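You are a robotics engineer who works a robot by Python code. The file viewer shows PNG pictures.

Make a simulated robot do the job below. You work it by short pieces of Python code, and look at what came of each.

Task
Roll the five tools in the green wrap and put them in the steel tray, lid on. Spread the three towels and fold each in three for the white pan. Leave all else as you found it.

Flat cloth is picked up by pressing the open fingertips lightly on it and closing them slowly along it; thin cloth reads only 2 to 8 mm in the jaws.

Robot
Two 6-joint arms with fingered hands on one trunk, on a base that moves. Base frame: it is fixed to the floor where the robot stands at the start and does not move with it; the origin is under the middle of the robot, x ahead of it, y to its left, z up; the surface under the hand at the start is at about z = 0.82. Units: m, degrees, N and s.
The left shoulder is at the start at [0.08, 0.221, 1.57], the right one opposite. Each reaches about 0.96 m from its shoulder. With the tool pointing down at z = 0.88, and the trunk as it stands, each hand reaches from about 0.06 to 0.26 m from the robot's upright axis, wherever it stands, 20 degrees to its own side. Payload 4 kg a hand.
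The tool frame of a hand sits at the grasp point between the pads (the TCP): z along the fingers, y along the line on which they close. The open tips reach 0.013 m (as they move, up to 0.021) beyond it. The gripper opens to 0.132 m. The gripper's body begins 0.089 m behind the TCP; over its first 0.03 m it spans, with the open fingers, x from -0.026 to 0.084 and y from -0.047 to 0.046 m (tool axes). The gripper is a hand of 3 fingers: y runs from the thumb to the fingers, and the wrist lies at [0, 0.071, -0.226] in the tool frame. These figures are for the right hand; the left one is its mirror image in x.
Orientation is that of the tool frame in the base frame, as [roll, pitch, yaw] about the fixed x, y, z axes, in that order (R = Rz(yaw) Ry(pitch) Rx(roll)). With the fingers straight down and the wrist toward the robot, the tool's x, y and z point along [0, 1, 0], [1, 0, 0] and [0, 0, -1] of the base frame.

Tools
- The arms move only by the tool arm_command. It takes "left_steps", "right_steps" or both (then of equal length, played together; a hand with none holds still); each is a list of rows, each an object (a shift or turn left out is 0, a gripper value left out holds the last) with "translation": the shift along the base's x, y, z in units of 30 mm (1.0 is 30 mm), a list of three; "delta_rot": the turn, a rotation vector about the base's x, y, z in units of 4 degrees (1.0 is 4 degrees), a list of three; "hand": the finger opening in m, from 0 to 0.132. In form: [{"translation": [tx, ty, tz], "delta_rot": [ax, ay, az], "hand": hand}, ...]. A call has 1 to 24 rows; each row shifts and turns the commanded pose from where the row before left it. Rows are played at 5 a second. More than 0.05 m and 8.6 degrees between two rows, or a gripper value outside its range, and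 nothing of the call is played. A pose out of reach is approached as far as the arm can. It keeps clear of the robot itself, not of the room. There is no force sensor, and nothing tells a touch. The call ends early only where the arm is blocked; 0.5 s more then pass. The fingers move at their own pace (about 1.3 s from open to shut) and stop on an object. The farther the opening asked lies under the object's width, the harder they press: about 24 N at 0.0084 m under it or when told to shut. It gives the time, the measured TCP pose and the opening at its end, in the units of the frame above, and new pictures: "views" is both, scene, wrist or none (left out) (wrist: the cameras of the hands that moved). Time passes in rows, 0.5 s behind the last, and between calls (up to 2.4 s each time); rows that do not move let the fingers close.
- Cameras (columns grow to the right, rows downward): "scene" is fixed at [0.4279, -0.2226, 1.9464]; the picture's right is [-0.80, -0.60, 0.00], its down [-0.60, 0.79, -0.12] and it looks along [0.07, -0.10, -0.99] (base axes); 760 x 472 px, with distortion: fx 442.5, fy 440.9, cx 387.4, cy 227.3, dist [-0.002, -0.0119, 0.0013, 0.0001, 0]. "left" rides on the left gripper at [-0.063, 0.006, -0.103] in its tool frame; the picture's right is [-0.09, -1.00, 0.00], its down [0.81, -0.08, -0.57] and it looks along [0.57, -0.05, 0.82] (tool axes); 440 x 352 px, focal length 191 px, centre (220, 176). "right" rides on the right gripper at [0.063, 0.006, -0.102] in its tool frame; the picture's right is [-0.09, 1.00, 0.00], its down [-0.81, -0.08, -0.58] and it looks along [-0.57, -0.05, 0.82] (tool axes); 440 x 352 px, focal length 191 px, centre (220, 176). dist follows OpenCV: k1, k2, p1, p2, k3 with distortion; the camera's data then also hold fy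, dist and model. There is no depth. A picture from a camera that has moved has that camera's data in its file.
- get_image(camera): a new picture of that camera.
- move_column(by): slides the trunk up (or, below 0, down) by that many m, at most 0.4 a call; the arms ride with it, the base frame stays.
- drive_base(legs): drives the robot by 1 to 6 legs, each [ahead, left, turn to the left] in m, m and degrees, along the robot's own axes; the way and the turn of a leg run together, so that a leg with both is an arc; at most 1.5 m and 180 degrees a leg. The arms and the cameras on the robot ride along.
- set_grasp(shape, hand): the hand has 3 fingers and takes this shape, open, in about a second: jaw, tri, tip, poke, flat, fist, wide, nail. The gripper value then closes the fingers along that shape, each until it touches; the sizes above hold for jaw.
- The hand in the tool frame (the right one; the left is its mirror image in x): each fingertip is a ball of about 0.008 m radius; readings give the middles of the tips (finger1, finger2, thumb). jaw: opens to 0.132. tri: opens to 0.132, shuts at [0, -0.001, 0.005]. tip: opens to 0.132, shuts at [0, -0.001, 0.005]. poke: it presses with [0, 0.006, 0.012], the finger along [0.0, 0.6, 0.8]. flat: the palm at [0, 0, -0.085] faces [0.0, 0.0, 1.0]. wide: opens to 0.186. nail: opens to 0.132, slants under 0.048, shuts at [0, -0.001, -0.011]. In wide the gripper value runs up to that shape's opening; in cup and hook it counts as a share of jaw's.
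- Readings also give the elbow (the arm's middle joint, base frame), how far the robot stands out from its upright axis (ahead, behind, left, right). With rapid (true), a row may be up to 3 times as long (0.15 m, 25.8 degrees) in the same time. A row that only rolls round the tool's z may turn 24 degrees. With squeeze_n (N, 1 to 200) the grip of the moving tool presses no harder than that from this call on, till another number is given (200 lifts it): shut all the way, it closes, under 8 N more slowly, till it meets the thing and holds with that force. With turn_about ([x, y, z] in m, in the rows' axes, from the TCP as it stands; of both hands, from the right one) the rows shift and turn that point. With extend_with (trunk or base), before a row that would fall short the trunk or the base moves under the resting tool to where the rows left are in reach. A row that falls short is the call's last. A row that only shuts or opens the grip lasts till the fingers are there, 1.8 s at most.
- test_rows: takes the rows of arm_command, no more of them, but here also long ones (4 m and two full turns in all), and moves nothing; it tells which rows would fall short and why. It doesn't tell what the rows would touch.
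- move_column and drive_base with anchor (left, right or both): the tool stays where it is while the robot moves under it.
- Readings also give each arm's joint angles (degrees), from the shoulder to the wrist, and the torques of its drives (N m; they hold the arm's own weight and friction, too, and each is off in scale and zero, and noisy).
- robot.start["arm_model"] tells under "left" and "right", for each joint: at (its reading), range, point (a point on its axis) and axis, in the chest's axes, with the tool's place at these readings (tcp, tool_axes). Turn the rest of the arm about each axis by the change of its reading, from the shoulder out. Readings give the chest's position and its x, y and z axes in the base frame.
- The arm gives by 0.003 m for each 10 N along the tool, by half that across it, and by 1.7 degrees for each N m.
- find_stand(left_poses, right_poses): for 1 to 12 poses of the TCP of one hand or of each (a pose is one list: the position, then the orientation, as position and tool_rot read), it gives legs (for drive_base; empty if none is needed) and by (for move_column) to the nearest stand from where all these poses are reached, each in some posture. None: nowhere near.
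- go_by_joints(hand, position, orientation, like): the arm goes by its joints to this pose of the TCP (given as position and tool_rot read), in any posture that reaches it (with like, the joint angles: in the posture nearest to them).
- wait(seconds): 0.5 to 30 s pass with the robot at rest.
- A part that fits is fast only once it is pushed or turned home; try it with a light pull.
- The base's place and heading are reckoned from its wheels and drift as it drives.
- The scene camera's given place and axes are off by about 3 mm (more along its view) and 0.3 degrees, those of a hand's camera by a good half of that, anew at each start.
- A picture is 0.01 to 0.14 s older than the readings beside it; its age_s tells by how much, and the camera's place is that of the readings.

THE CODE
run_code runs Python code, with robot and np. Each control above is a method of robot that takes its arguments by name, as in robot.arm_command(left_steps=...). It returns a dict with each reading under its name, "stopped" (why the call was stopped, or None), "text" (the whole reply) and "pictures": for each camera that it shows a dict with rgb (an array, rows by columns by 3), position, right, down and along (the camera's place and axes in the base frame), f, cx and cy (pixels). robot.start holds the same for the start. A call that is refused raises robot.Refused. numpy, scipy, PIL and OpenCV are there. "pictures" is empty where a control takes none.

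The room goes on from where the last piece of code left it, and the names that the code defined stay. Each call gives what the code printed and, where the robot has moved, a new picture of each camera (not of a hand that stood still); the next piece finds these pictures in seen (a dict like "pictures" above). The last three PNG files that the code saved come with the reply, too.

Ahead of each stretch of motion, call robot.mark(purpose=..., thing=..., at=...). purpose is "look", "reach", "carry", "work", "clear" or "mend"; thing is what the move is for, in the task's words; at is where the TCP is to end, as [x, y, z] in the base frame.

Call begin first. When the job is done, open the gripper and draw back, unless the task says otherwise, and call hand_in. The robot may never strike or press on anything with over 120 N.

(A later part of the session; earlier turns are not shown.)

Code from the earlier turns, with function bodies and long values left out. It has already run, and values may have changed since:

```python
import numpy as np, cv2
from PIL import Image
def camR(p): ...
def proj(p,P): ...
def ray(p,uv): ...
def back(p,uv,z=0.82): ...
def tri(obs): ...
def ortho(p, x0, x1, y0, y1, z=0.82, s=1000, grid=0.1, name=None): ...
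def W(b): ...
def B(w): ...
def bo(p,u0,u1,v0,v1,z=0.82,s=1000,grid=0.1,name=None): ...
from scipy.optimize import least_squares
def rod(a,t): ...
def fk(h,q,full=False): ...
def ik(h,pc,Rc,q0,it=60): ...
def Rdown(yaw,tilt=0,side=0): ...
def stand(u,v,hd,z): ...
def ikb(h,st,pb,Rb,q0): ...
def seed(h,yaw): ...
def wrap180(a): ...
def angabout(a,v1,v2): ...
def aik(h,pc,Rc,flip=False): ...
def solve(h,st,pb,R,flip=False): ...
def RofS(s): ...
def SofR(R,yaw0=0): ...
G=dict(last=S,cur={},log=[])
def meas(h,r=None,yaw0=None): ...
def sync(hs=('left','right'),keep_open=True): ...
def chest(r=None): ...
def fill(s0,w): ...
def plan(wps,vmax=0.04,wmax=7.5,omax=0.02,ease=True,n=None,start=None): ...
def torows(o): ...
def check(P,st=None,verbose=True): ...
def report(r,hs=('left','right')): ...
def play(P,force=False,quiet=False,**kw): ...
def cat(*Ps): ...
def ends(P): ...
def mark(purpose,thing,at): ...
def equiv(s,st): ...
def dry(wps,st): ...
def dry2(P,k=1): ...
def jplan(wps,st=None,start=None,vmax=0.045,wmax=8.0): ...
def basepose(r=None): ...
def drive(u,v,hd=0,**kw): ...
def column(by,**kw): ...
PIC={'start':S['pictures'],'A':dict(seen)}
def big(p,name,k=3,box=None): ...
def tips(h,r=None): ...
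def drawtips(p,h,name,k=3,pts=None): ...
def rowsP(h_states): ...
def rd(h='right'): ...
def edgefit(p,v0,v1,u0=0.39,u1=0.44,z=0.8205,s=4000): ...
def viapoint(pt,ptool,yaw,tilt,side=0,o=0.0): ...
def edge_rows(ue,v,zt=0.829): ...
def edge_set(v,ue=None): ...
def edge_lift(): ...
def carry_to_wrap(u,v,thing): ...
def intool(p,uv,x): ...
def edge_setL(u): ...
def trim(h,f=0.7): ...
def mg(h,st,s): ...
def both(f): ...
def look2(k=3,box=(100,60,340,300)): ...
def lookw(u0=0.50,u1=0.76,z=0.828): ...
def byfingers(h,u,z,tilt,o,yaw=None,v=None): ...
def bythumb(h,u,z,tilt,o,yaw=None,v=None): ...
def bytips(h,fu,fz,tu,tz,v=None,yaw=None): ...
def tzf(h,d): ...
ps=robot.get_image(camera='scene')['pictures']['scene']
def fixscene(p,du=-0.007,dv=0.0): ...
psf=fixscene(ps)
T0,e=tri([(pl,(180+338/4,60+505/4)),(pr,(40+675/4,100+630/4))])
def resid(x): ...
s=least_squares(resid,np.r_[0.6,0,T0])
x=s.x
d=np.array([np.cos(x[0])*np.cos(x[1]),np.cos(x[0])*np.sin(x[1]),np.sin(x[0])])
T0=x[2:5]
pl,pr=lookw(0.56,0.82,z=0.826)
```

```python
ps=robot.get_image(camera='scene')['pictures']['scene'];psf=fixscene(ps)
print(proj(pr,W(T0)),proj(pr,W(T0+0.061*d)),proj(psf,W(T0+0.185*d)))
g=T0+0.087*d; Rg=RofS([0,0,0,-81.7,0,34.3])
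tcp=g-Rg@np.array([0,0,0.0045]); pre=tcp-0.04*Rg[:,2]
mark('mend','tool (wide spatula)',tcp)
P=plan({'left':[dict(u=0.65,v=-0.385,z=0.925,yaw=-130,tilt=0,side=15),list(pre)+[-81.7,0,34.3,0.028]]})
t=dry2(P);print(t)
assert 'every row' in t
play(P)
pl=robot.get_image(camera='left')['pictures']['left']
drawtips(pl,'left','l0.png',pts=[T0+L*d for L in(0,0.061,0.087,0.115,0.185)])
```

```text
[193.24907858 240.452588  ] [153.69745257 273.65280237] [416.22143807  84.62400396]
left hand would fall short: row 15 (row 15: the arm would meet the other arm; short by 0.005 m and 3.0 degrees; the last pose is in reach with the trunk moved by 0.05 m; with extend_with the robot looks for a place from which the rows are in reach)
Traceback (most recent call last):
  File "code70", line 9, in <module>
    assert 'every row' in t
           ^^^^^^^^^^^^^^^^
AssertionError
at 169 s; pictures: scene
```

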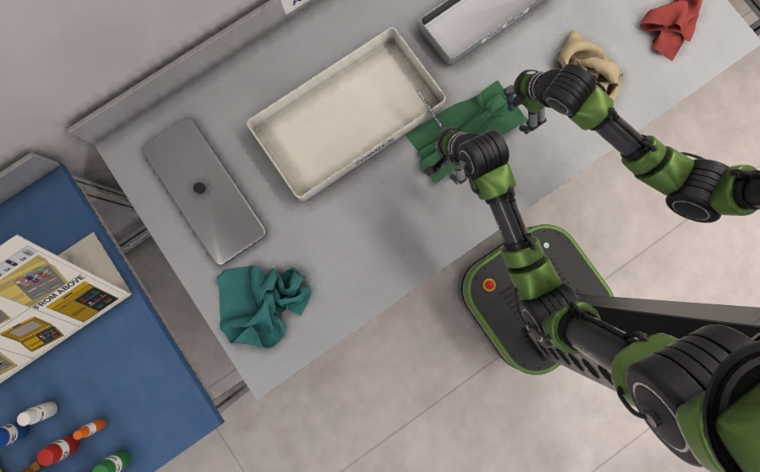

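```python
P=plan({'left':[dict(u=0.65,v=-0.385,z=0.925,yaw=-130,tilt=0,side=15),list(pre)+[-81.7,0,34.3,0.028]],'right':[dict(v=-0.62,tilt=-2),dict(v=-0.645,tilt=0)]})
t=dry2(P);print(t)
assert 'every row' in t
play(P)
pl=robot.get_image(camera='left')['pictures']['left'];pr=robot.get_image(camera='right')['pictures']['right']
drawtips(pl,'left','l0.png',pts=[T0+L*d for L in(0,0.061,0.087,0.115,0.185)])
drawtips(pr,'left','r0.png',pts=[T0+L*d for L in(0,0.061,0.087,0.115,0.185)])
```

```text
every row is in reach
left rows 15 margin 4 at 0 max joint step 9 end q [-25, 15, 85, -51, -96, -51]
right rows 15 margin 7 at 15 max joint step 1 end q [-15, 4, 102, -10, -67, -165]
left [0.7139, -0.4194, 0.9112] [-81.5, 0.1, 34.5] open 0.0282 err mm [1.8, 0.6, -0.9] [0.2, 0.1, 0.2]
right [0.621, -0.6454, 0.8925] [180.1, 0.0, -0.3] open 0.0401 err mm [-0.2, -0.4, -0.2] [0.1, -0.0, -0.3]
t 172.6 chest [0.09, -0.524, 1.431] stopped: None
at 173 s; pictures: scene, right, left, l0.png, r0.png
```

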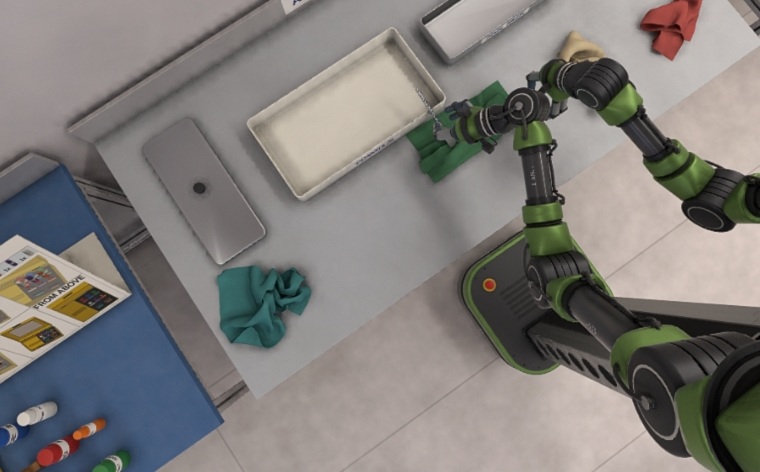

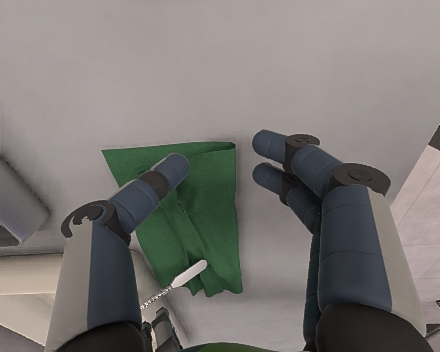

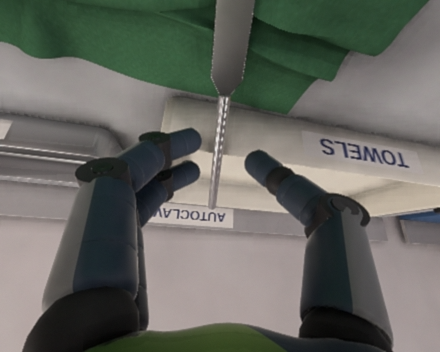

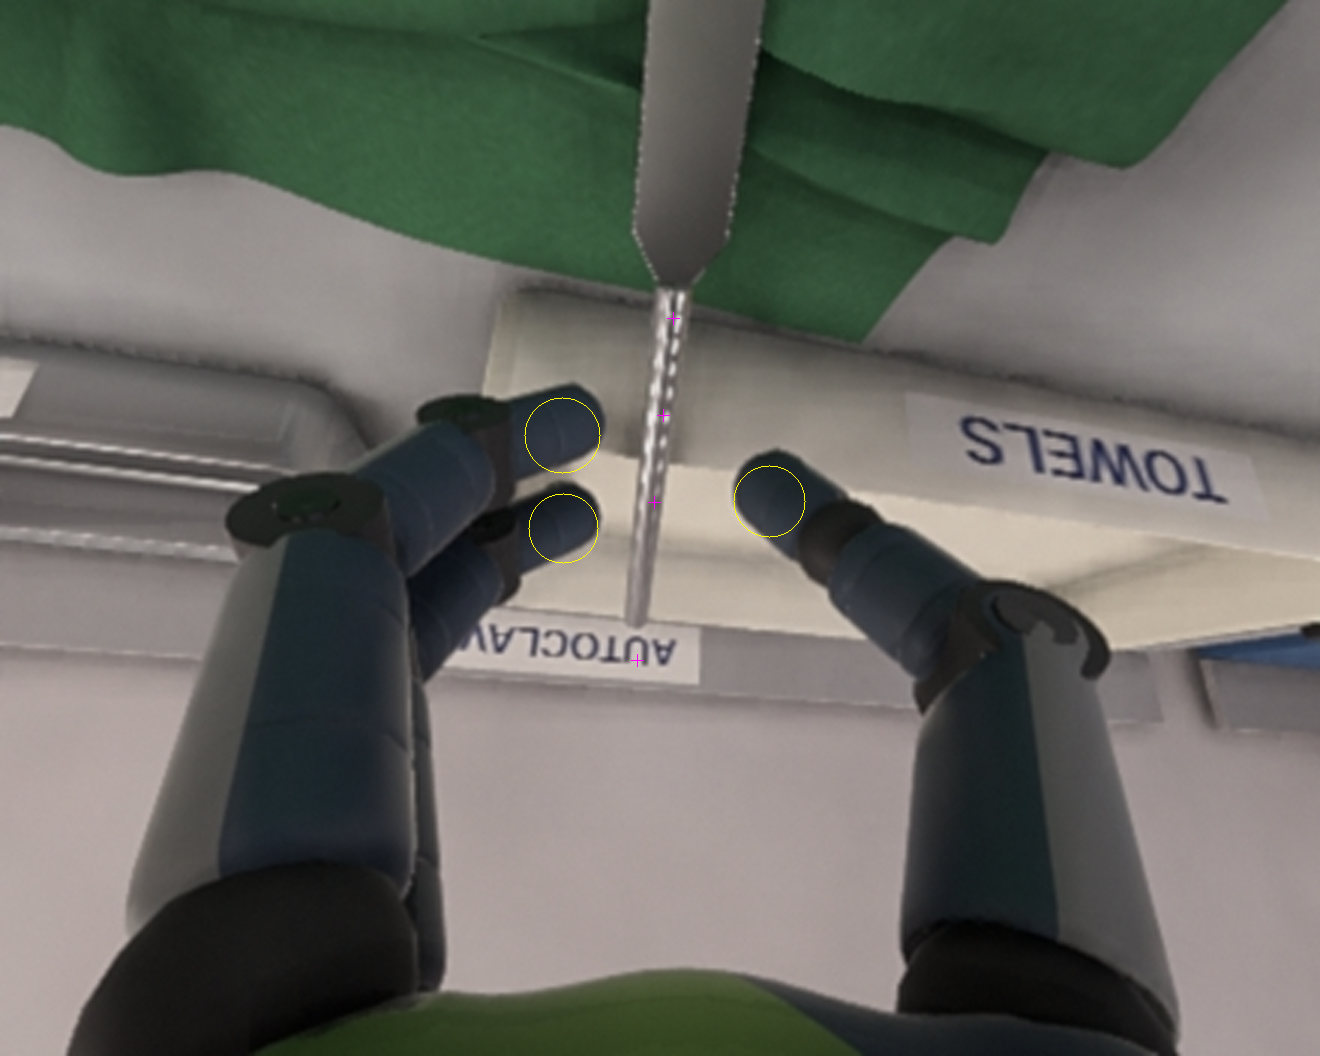

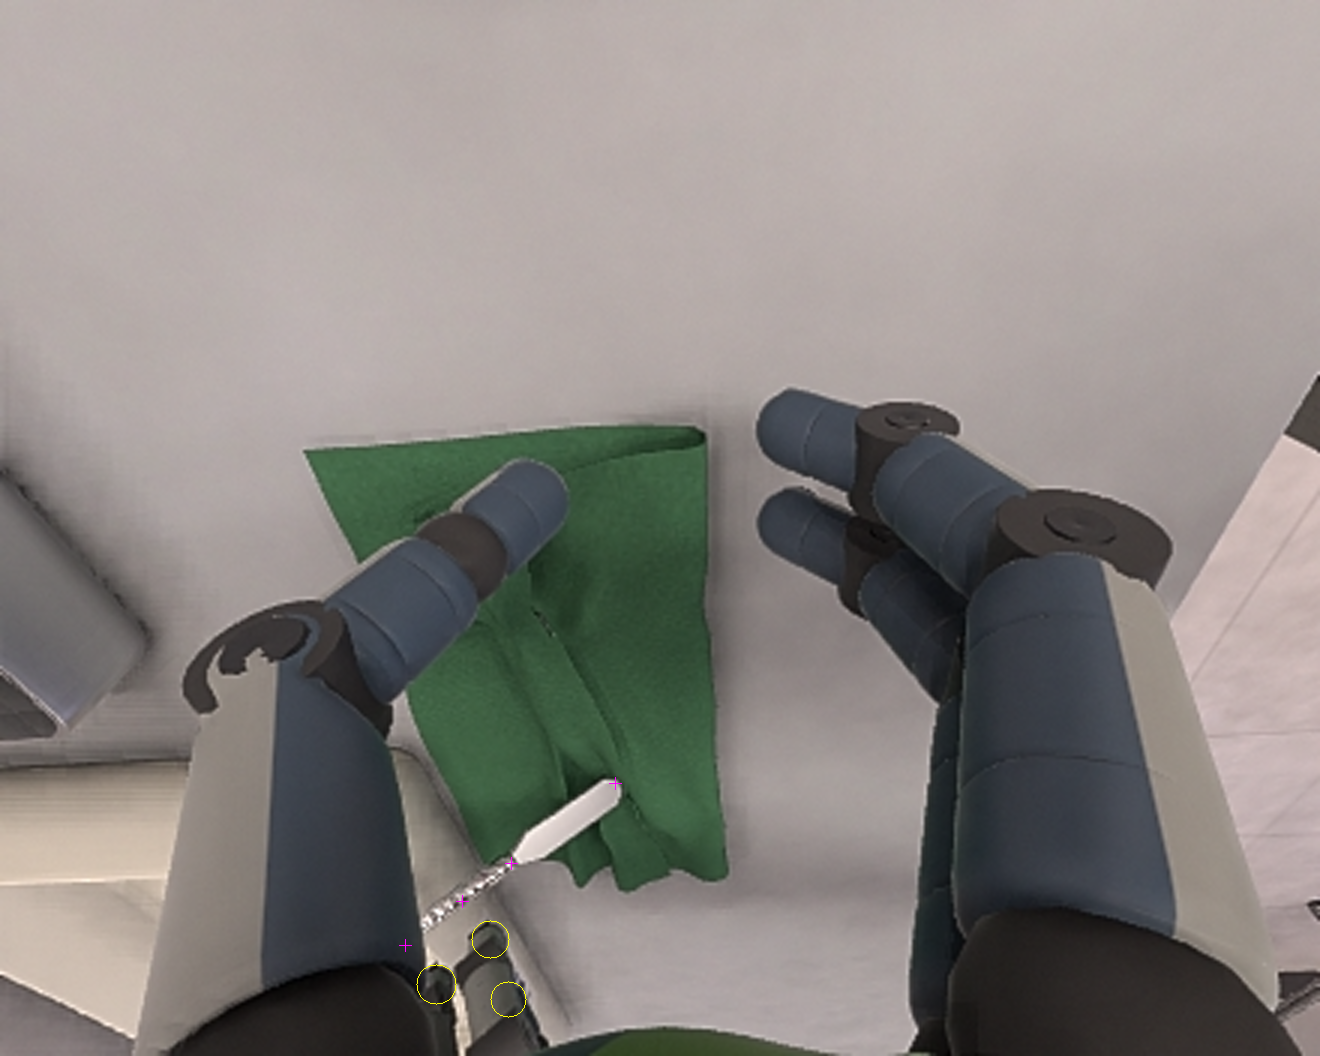

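```python
ps=robot.get_image(camera='scene')['pictures']['scene'];psf=fixscene(ps)
J,e=tri([(pl,(674/3-.5,287/3-.5)),(pr,(515/3-.5,862/3-.5))]);J=B(J);print('junction',np.round(J,4),e)
def resid(x):
    d=np.array([np.cos(x[0])*np.cos(x[1]),np.cos(x[0])*np.sin(x[1]),np.sin(x[0])]); t=x[2:5]
    r=[proj(pl,W(t))-(674/3-.5,287/3-.5),proj(pr,W(t))-(515/3-.5,862/3-.5),proj(pl,W(t+x[5]*d))-(636/3-.5,624/3-.5),proj(pr,W(t-x[6]*d))-(617/3-.5,785/3-.5),[(x[5]-0.124)*200,(x[6]-0.061)*200]]
    L=proj(pr,W(t+np.linspace(0.0,0.12,300)[:,None]*d))
    r.append([np.linalg.norm(L-(428/3-.5,920/3-.5),axis=1).min()])
    return np.concatenate(r)
s=least_squares(resid,np.r_[0.6,0.14,J,0.124,0.061]);x=s.x;print(np.round(s.fun,1),np.degrees(x[:2]),x[2:])
d2=np.array([np.cos(x[0])*np.cos(x[1]),np.cos(x[0])*np.sin(x[1]),np.sin(x[0])]);J=x[2:5]
print(np.round(J+0.028*d2,4),np.round(g,4), 'rim pass',np.round(J+(0.763-J[0])/d2[0]*d2,4))
```

```text
junction [ 0.7118 -0.4207  0.8585] [array([-0.4,  4.1]), array([ 1.5, -1.5])]
[-0.1  1.7  2.1 -2.7  0.2  0.4  0.6  0.3 -1.  -1.   0.3] [31.09437787  7.82263568] [ 0.71114864 -0.42076121  0.85693019  0.11886276  0.05589224]
[ 0.7349 -0.4175  0.8714] [ 0.7369 -0.4164  0.8753] rim pass [ 0.763  -0.4136  0.8885]
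at 173 s; pictures: none, as the robot has not moved
```

```python
trim('left',0.7)
g=J+0.028*d2; Rg=RofS([0,0,0,-82.2,0,31.5]); tcp=g-Rg@np.array([0,0,0.0038])
P=plan({'left':[list(tcp)+[-82.2,0,31.5,0.022]]},vmax=0.012)
P=cat(P,{'left':np.array([P['left'][-1]]+[fill(P['left'][-1],dict(o=0))]*2)})
play(P,quiet=True,squeeze_n=14);rd('left')
ft=G['last']['left_fingertips']; print(ft); assert (ft[0][1]+ft[1][1])/2-ft[2][1]>0.019
play(rowsP({'left':[dict(dz=0.005,du=-0.003),dict(dz=0.008,du=-0.008,side=29),dict(dz=0.006,du=-0.02,side=24),dict(du=-0.03,side=17)]}),quiet=True);rd('left')
```

```text
left t 175.5 tcp [ 0.733  -0.4199  0.8737] err [ 0.1 -2.1 -0.9] open 0.0052 tips z [0.8625 0.8756 0.8708] y [0.0119, 0.0115, -0.009] tq 15.18 6.69
[[-0.0126, 0.0119, 0.0054], [0.0122, 0.0115, 0.0052], [-0.0003, -0.009, 0.0033]]
left t 176.9 tcp [ 0.6711 -0.4173  0.894 ] err [-0.8  0.4  0.4] open 0.0046 tips z [0.8852 0.8926 0.8909] y [0.0119, 0.0115, -0.0086] tq 15.29 6.76
at 177 s; pictures: scene, left
```

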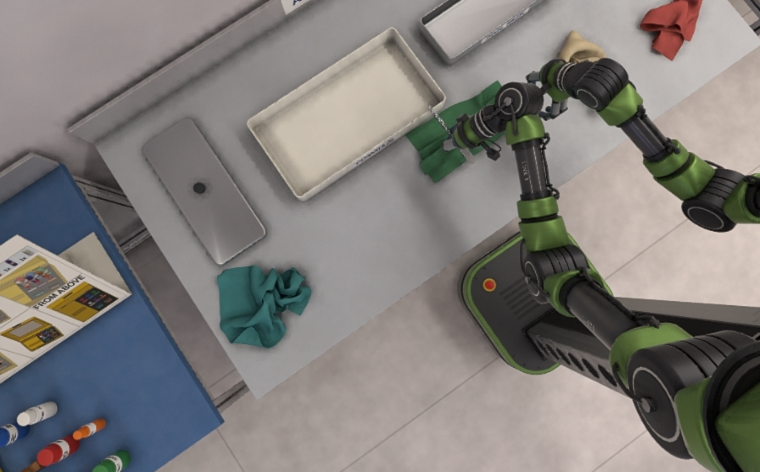

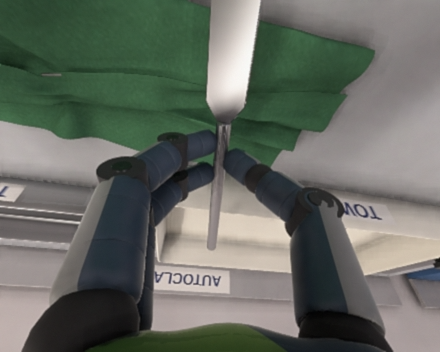

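```python
mark('mend','green wrap',[0.675,-0.475,0.87])
P=plan({'left':[dict(u=0.63,v=-0.33,z=0.895,side=6,yaw=-100),dict(u=0.58,v=-0.24,z=0.89,side=0,yaw=-120)],'right':[dict(u=0.645,v=-0.57,z=0.885),dict(u=0.672,v=-0.485,z=0.875,o=0.04)]})
t=dry2(P);print(t)
assert 'every row' in t
play(P)
pr=robot.get_image(camera='right')['pictures']['right'];ps=robot.get_image(camera='scene')['pictures']['scene']
big(pr,'r0.png');bo(pr,0.58,0.78,-0.62,-0.30,z=0.827,s=3500,grid=0.02,name='o0.png')
```

```text
every row is in reach
left rows 7 margin 9 at 0 max joint step 11 end q [1, 0, 106, -34, -85, -124]
right rows 7 margin 7 at 0 max joint step 5 end q [-31, 20, 77, -21, -63, -146]
left [0.5789, -0.2412, 0.89] [-119.9, -0.2, 0.0] open 0.0055 err mm [-1.1, -1.2, 0.0] [0.1, -0.2, -0.0]
right [0.6735, -0.4825, 0.8769] [180.1, 0.0, -0.2] open 0.0401 err mm [1.5, 2.5, 1.9] [0.1, -0.0, -0.2]
t 179.0 chest [0.089, -0.524, 1.431] stopped: None
at 179 s; pictures: scene, right, left, r0.png, o0.png
```

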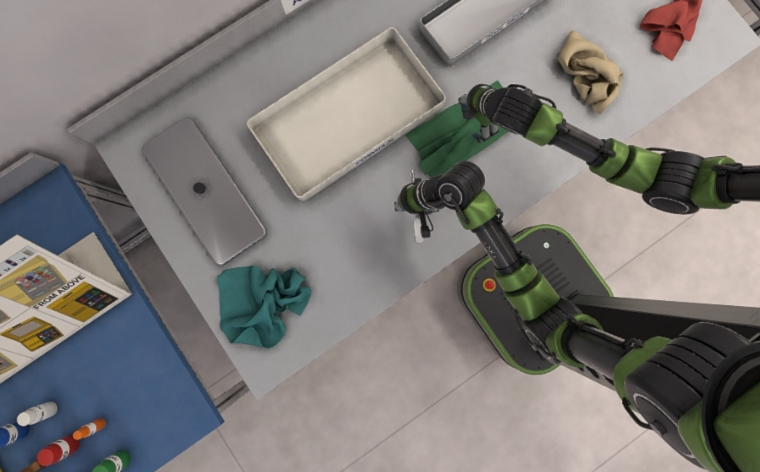

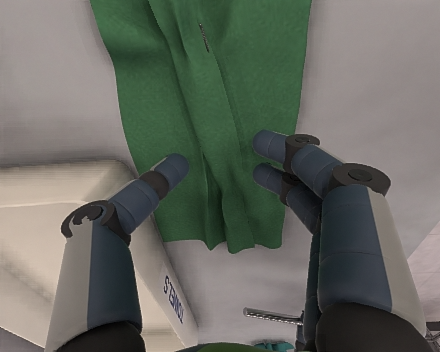

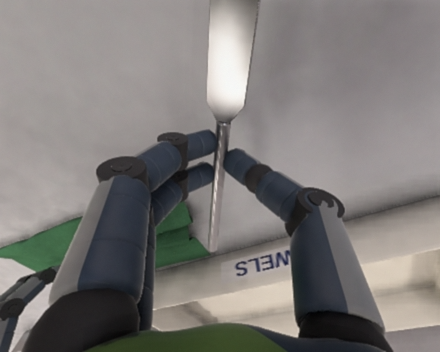

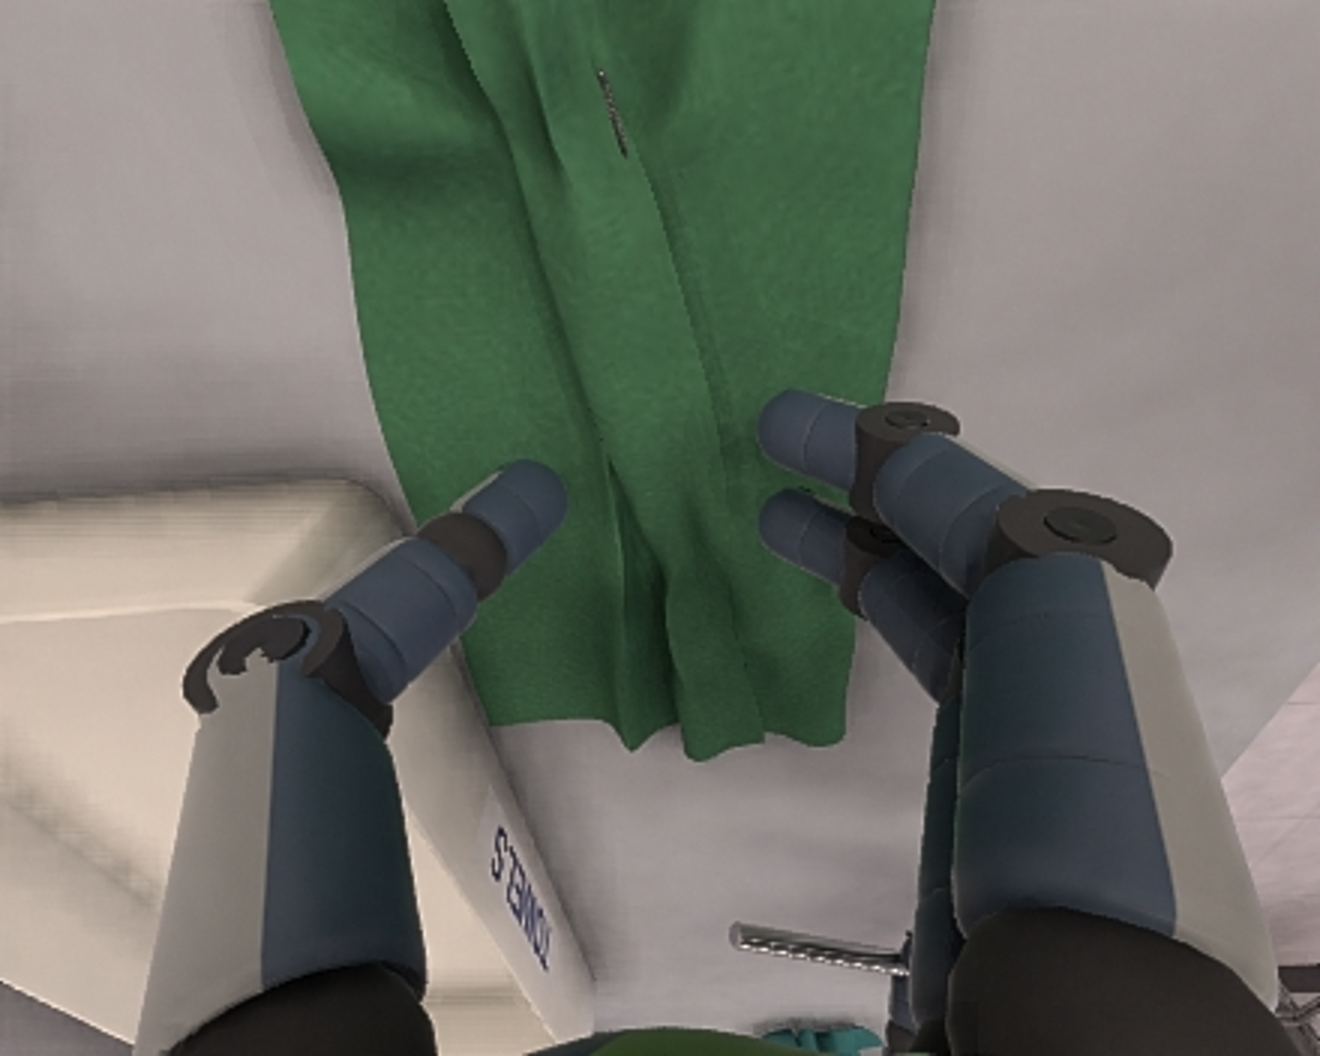

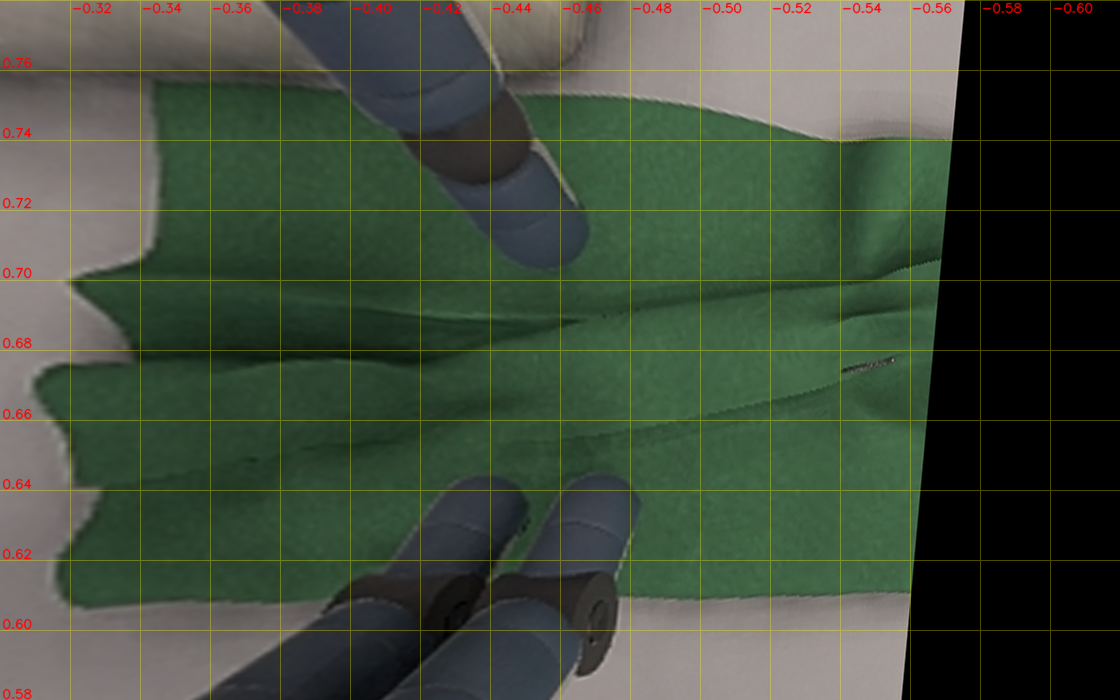

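```python
sc=robot.get_image(camera='scene')['pictures']['scene']
pl=robot.get_image(camera='left')['pictures']['left']
pr=robot.get_image(camera='right')['pictures']['right']
print(G['cur'])
```

```text
{'left': array([   0.58,   -0.24,    0.89, -120.  ,    0.  ,    0.  ,    0.  ]), 'right': array([  0.672,  -0.485,   0.875, 180.   ,   0.   ,   0.   ,   0.04 ])}
at 179 s; pictures: none, as the robot has not moved
```

```python
big(pr,'r.png',2.5)
Image.fromarray(bo(sc,0.38,1.22,-1.32,0.38,z=0.823,s=800,grid=0.1)).save('s.png')
Image.fromarray(bo(sc,0.40,1.05,-0.95,-0.15,z=0.825,s=1500,grid=0.05)).save('s2.png')
print(robot.start['text'][:3000])
```

```text
time_s: 0.0
left_position: [0.5677, -0.021, 0.9618]
left_tool_rot: [-179.9, -0.1, 90.1]
left_opening: 0.1321
left_shape: jaw
left_fingertips: [[-0.0127, 0.0746, 0.0048], [0.0123, 0.0739, 0.0051], [0.0003, -0.0762, 0.0041]]
left_joint angles: [-23.5, 44.7, 0.0, 27.5, 15.7, -109.0, 23.7]
left_joint torques: [0.91, 20.82, 0.06, 4.74, 0.21, -0.47, 0.06]
left_elbow: [0.3489, 0.1058, 1.3287]
right_position: [0.4928, -0.4699, 0.9326]
right_tool_rot: [-179.9, -0.1, 90.0]
right_opening: 0.1317
right_shape: jaw
right_fingertips: [[0.0119, 0.0741, 0.0048], [-0.0121, 0.0741, 0.0046], [-0.0004, -0.0747, 0.0038]]
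right_joint angles: [27.3, 27.9, 0.0, 52.3, -19.0, -115.6, -30.1]
right_joint torques: [-1.89, 12.86, -1.11, 6.17, -0.21, -0.7, -0.14]
right_elbow: [0.2665, -0.3185, 1.255]
trunk travel left (down, up): [-0.823, 0.017]
robot x, y, heading: [0.0012, -0.0006, 0.1]
stands out: [0.703, 0.29, 0.313, 0.524]
chest position: [0.0048, -0.0022, 1.5701]
chest axes: [[1.0, 0.0, -0.0032], [0.0, 1.0, 0.0014], [0.0032, -0.0014, 1.0]]
at 179 s; pictures: r.png, s.png, s2.png
```

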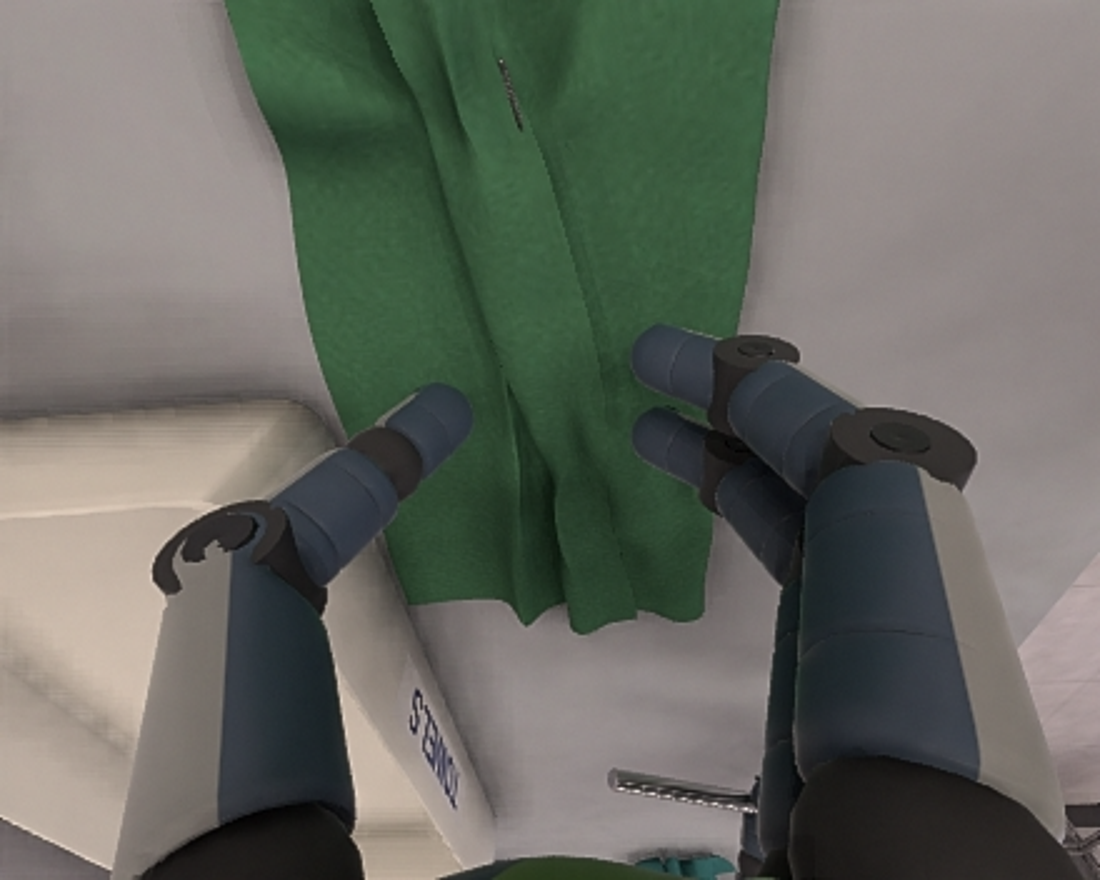

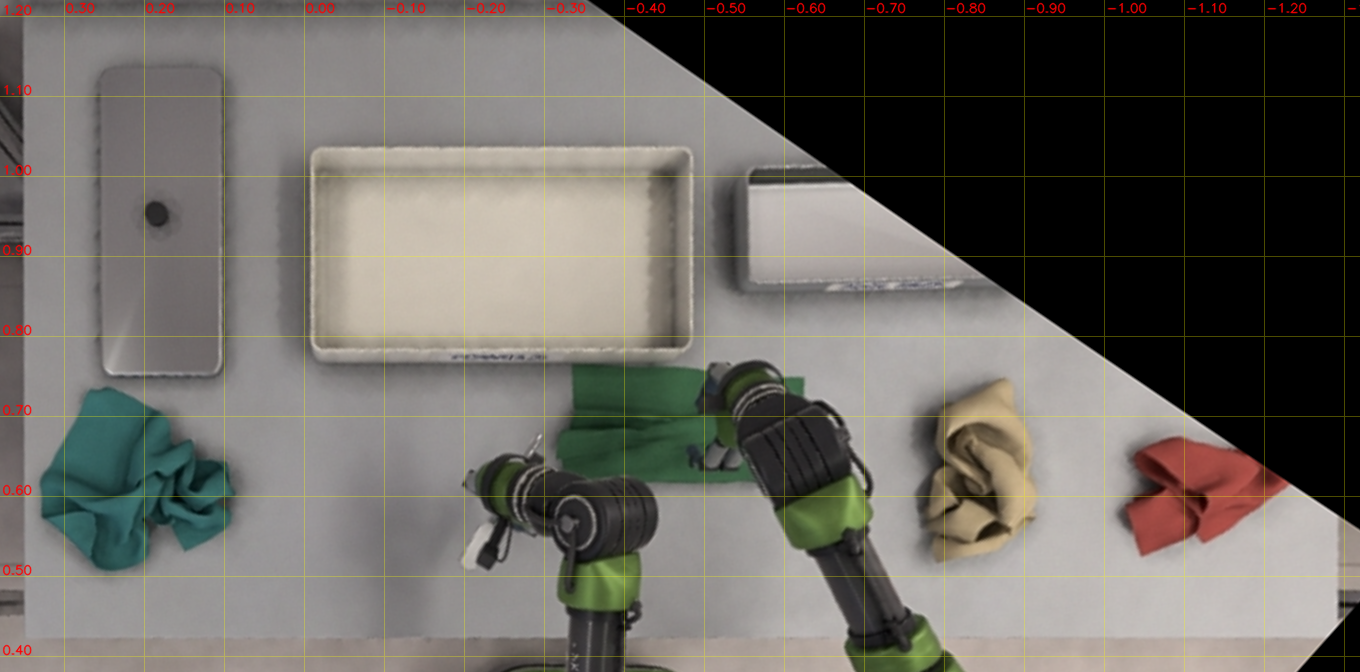

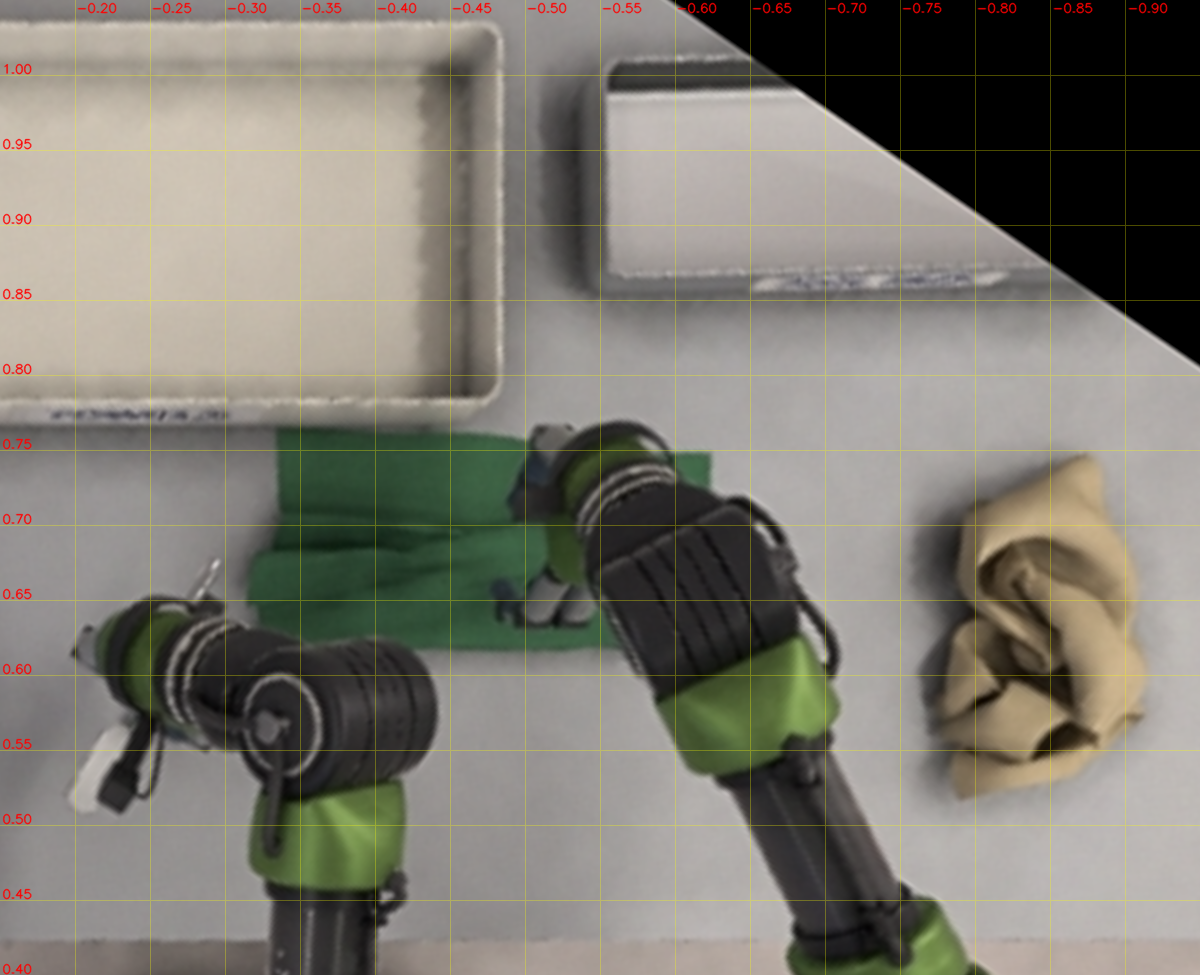

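```python
big(pl,'l.png',2.5)
a=bo(pr,0.56,0.80,-0.66,-0.28,z=0.83,s=2600,grid=0.02);b=bo(pl,0.56,0.80,-0.66,-0.28,z=0.83,s=2600,grid=0.02)
Image.fromarray(np.vstack([a,b])).save('o0.png')
print(list(PIC.keys()))
```

```text
['start', 'A', 'T3', 'T3b', 'T2', 'T1', 'T4']
at 179 s; pictures: l.png, o0.png
```

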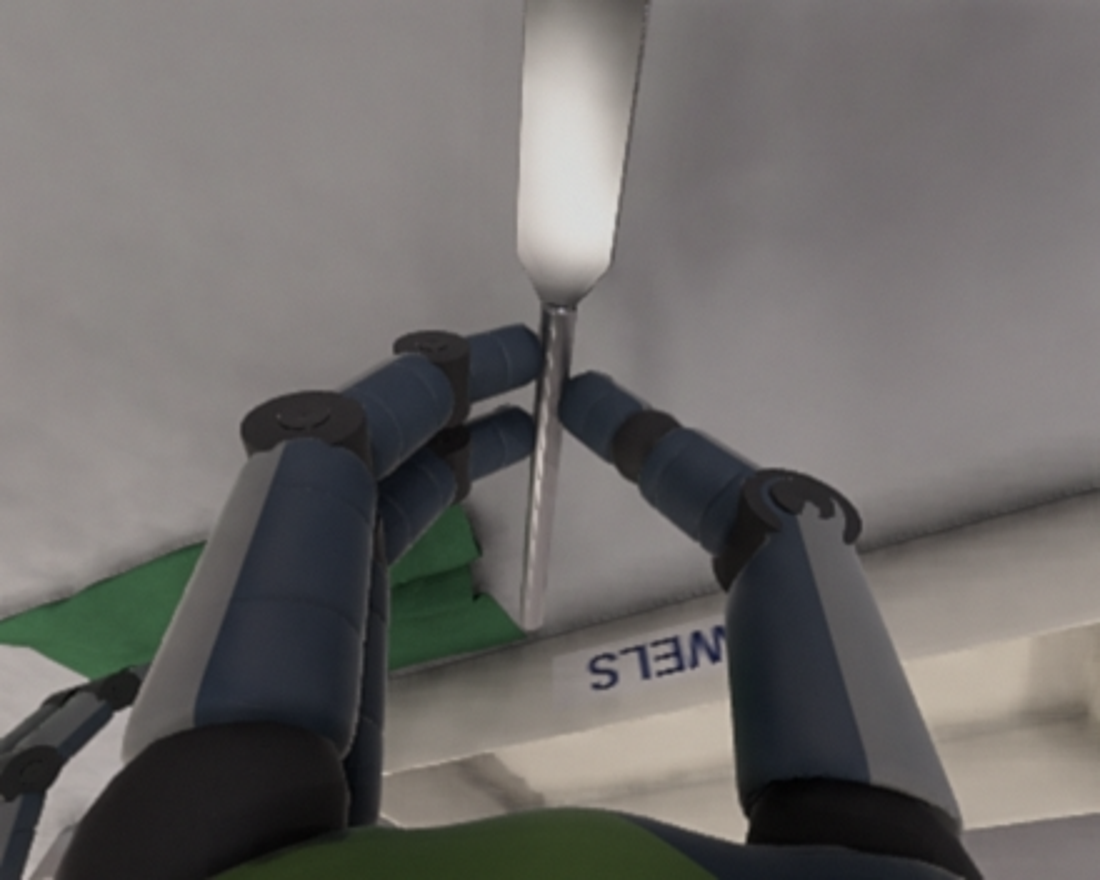

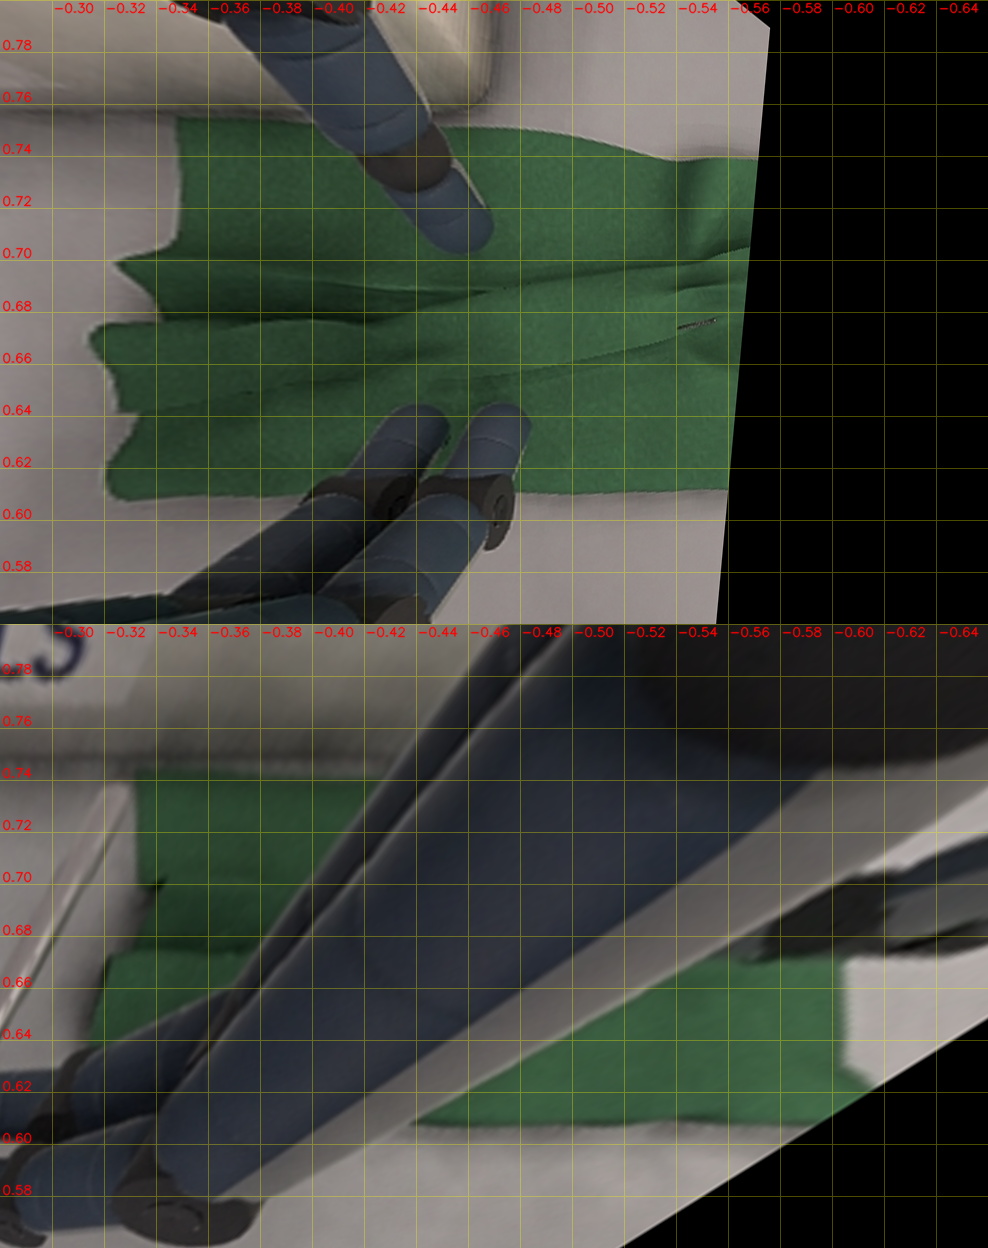

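```python
h='right'
s1=bytips(h,0.647,0.8465,0.705,0.8365,v=-0.49)
s2=bytips(h,0.647,0.8395,0.705,0.8295,v=-0.49)
print(np.round(s1,4),np.round(s2,4))
P=plan({h:[s1,s2]},vmax=[0.015,0.005],wmax=5)
check(P)
mark('mend','green wrap',s2)
play(P,quiet=True);rd()
p=robot.get_image(camera='right')['pictures']['right'];drawtips(p,'right','r.png',k=3)
```

```text
[  0.6766  -0.49     0.8462 180.     -10.4526   0.       0.0414] [  0.6766  -0.49     0.8392 180.     -10.4526   0.       0.0414]
right rows 5 margin 23 at 3 max joint step 7 end q [-28, 28, 62, -15, -63, -149]
right t 180.3 tcp [ 0.6787 -0.4887  0.8398] err [2.1 1.3 0.6] open 0.0403 tips z [0.84   0.8398 0.8304] y [0.0272, 0.0282, -0.0286] tq 12.36 6.09
at 180 s; pictures: scene, right, r.png
```

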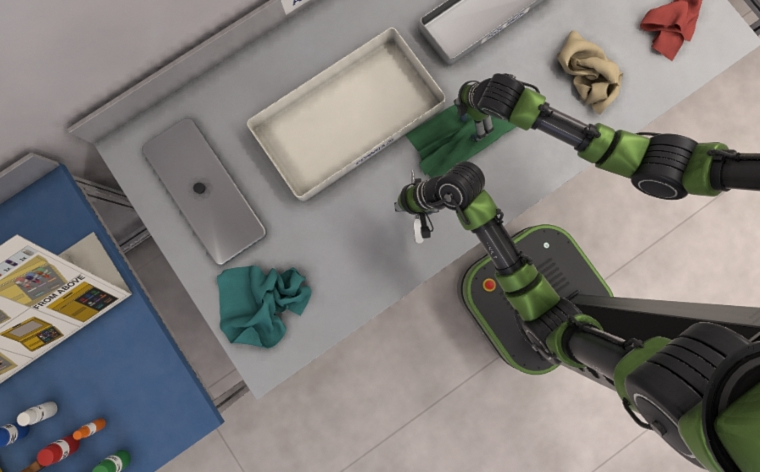

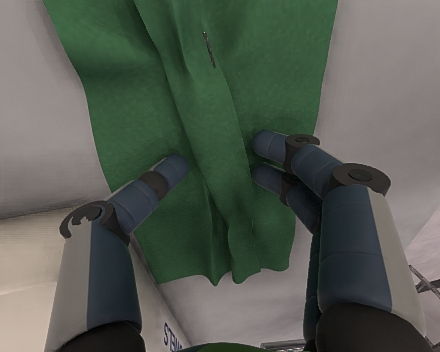

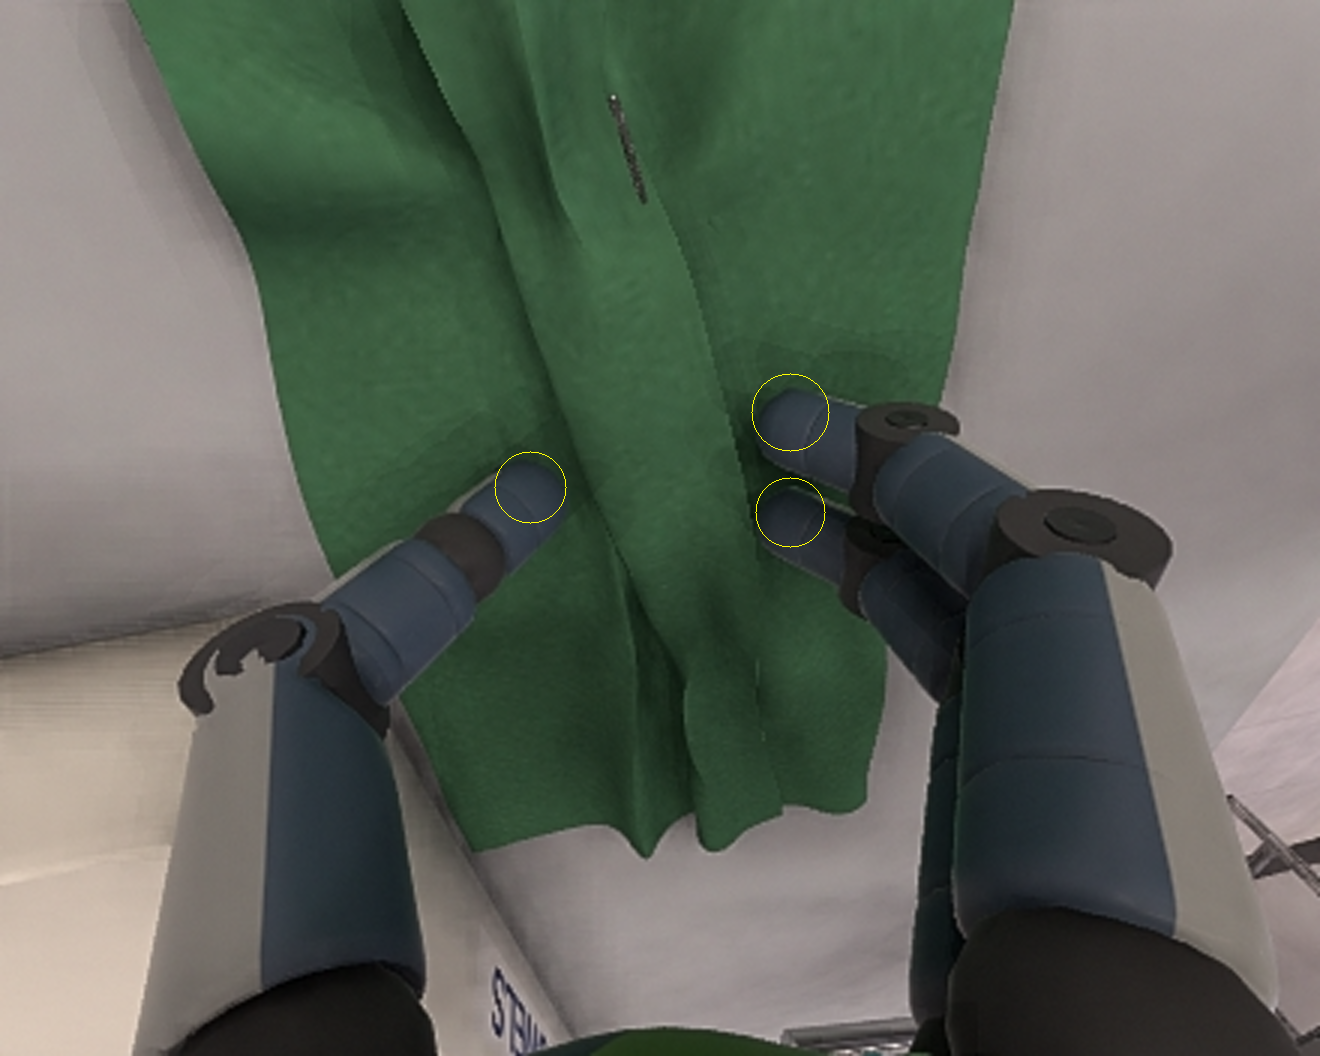

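```python
ws=[bytips(h,fu,fz,0.705,tz,v=-0.49) for fu,fz,tz in [(0.649,0.8385,0.829),(0.653,0.838,0.829),(0.657,0.838,0.829),(0.661,0.8378,0.829),(0.665,0.8374,0.829),(0.669,0.837,0.829)]]
print(np.round(ws,4))
P=rowsP({h:ws});play(P,quiet=True,squeeze_n=20);rd()
p=robot.get_image(camera='right')['pictures']['right'];drawtips(p,'right','r.png',k=3)
```

```text
[[  0.6775  -0.49     0.8384 180.     -10.3229   0.       0.0393]
 [  0.6796  -0.49     0.8382 180.     -10.5664   0.       0.0353]
 [  0.6816  -0.49     0.8382 180.     -11.4247   0.       0.0313]
 [  0.6837  -0.49     0.8381 180.     -12.1837   0.       0.0274]
 [  0.6858  -0.49     0.8378 180.     -12.8166   0.       0.0234]
 [  0.6878  -0.49     0.8376 180.     -13.586    0.       0.0194]]
right t 182.2 tcp [ 0.689  -0.4896  0.837 ] err [ 1.2  0.4 -0.6] open 0.0106 tips z [0.836  0.8354 0.8326] y [0.0112, 0.0107, -0.0107] tq 14.63 6.12
at 182 s; pictures: scene, right, r.png
```

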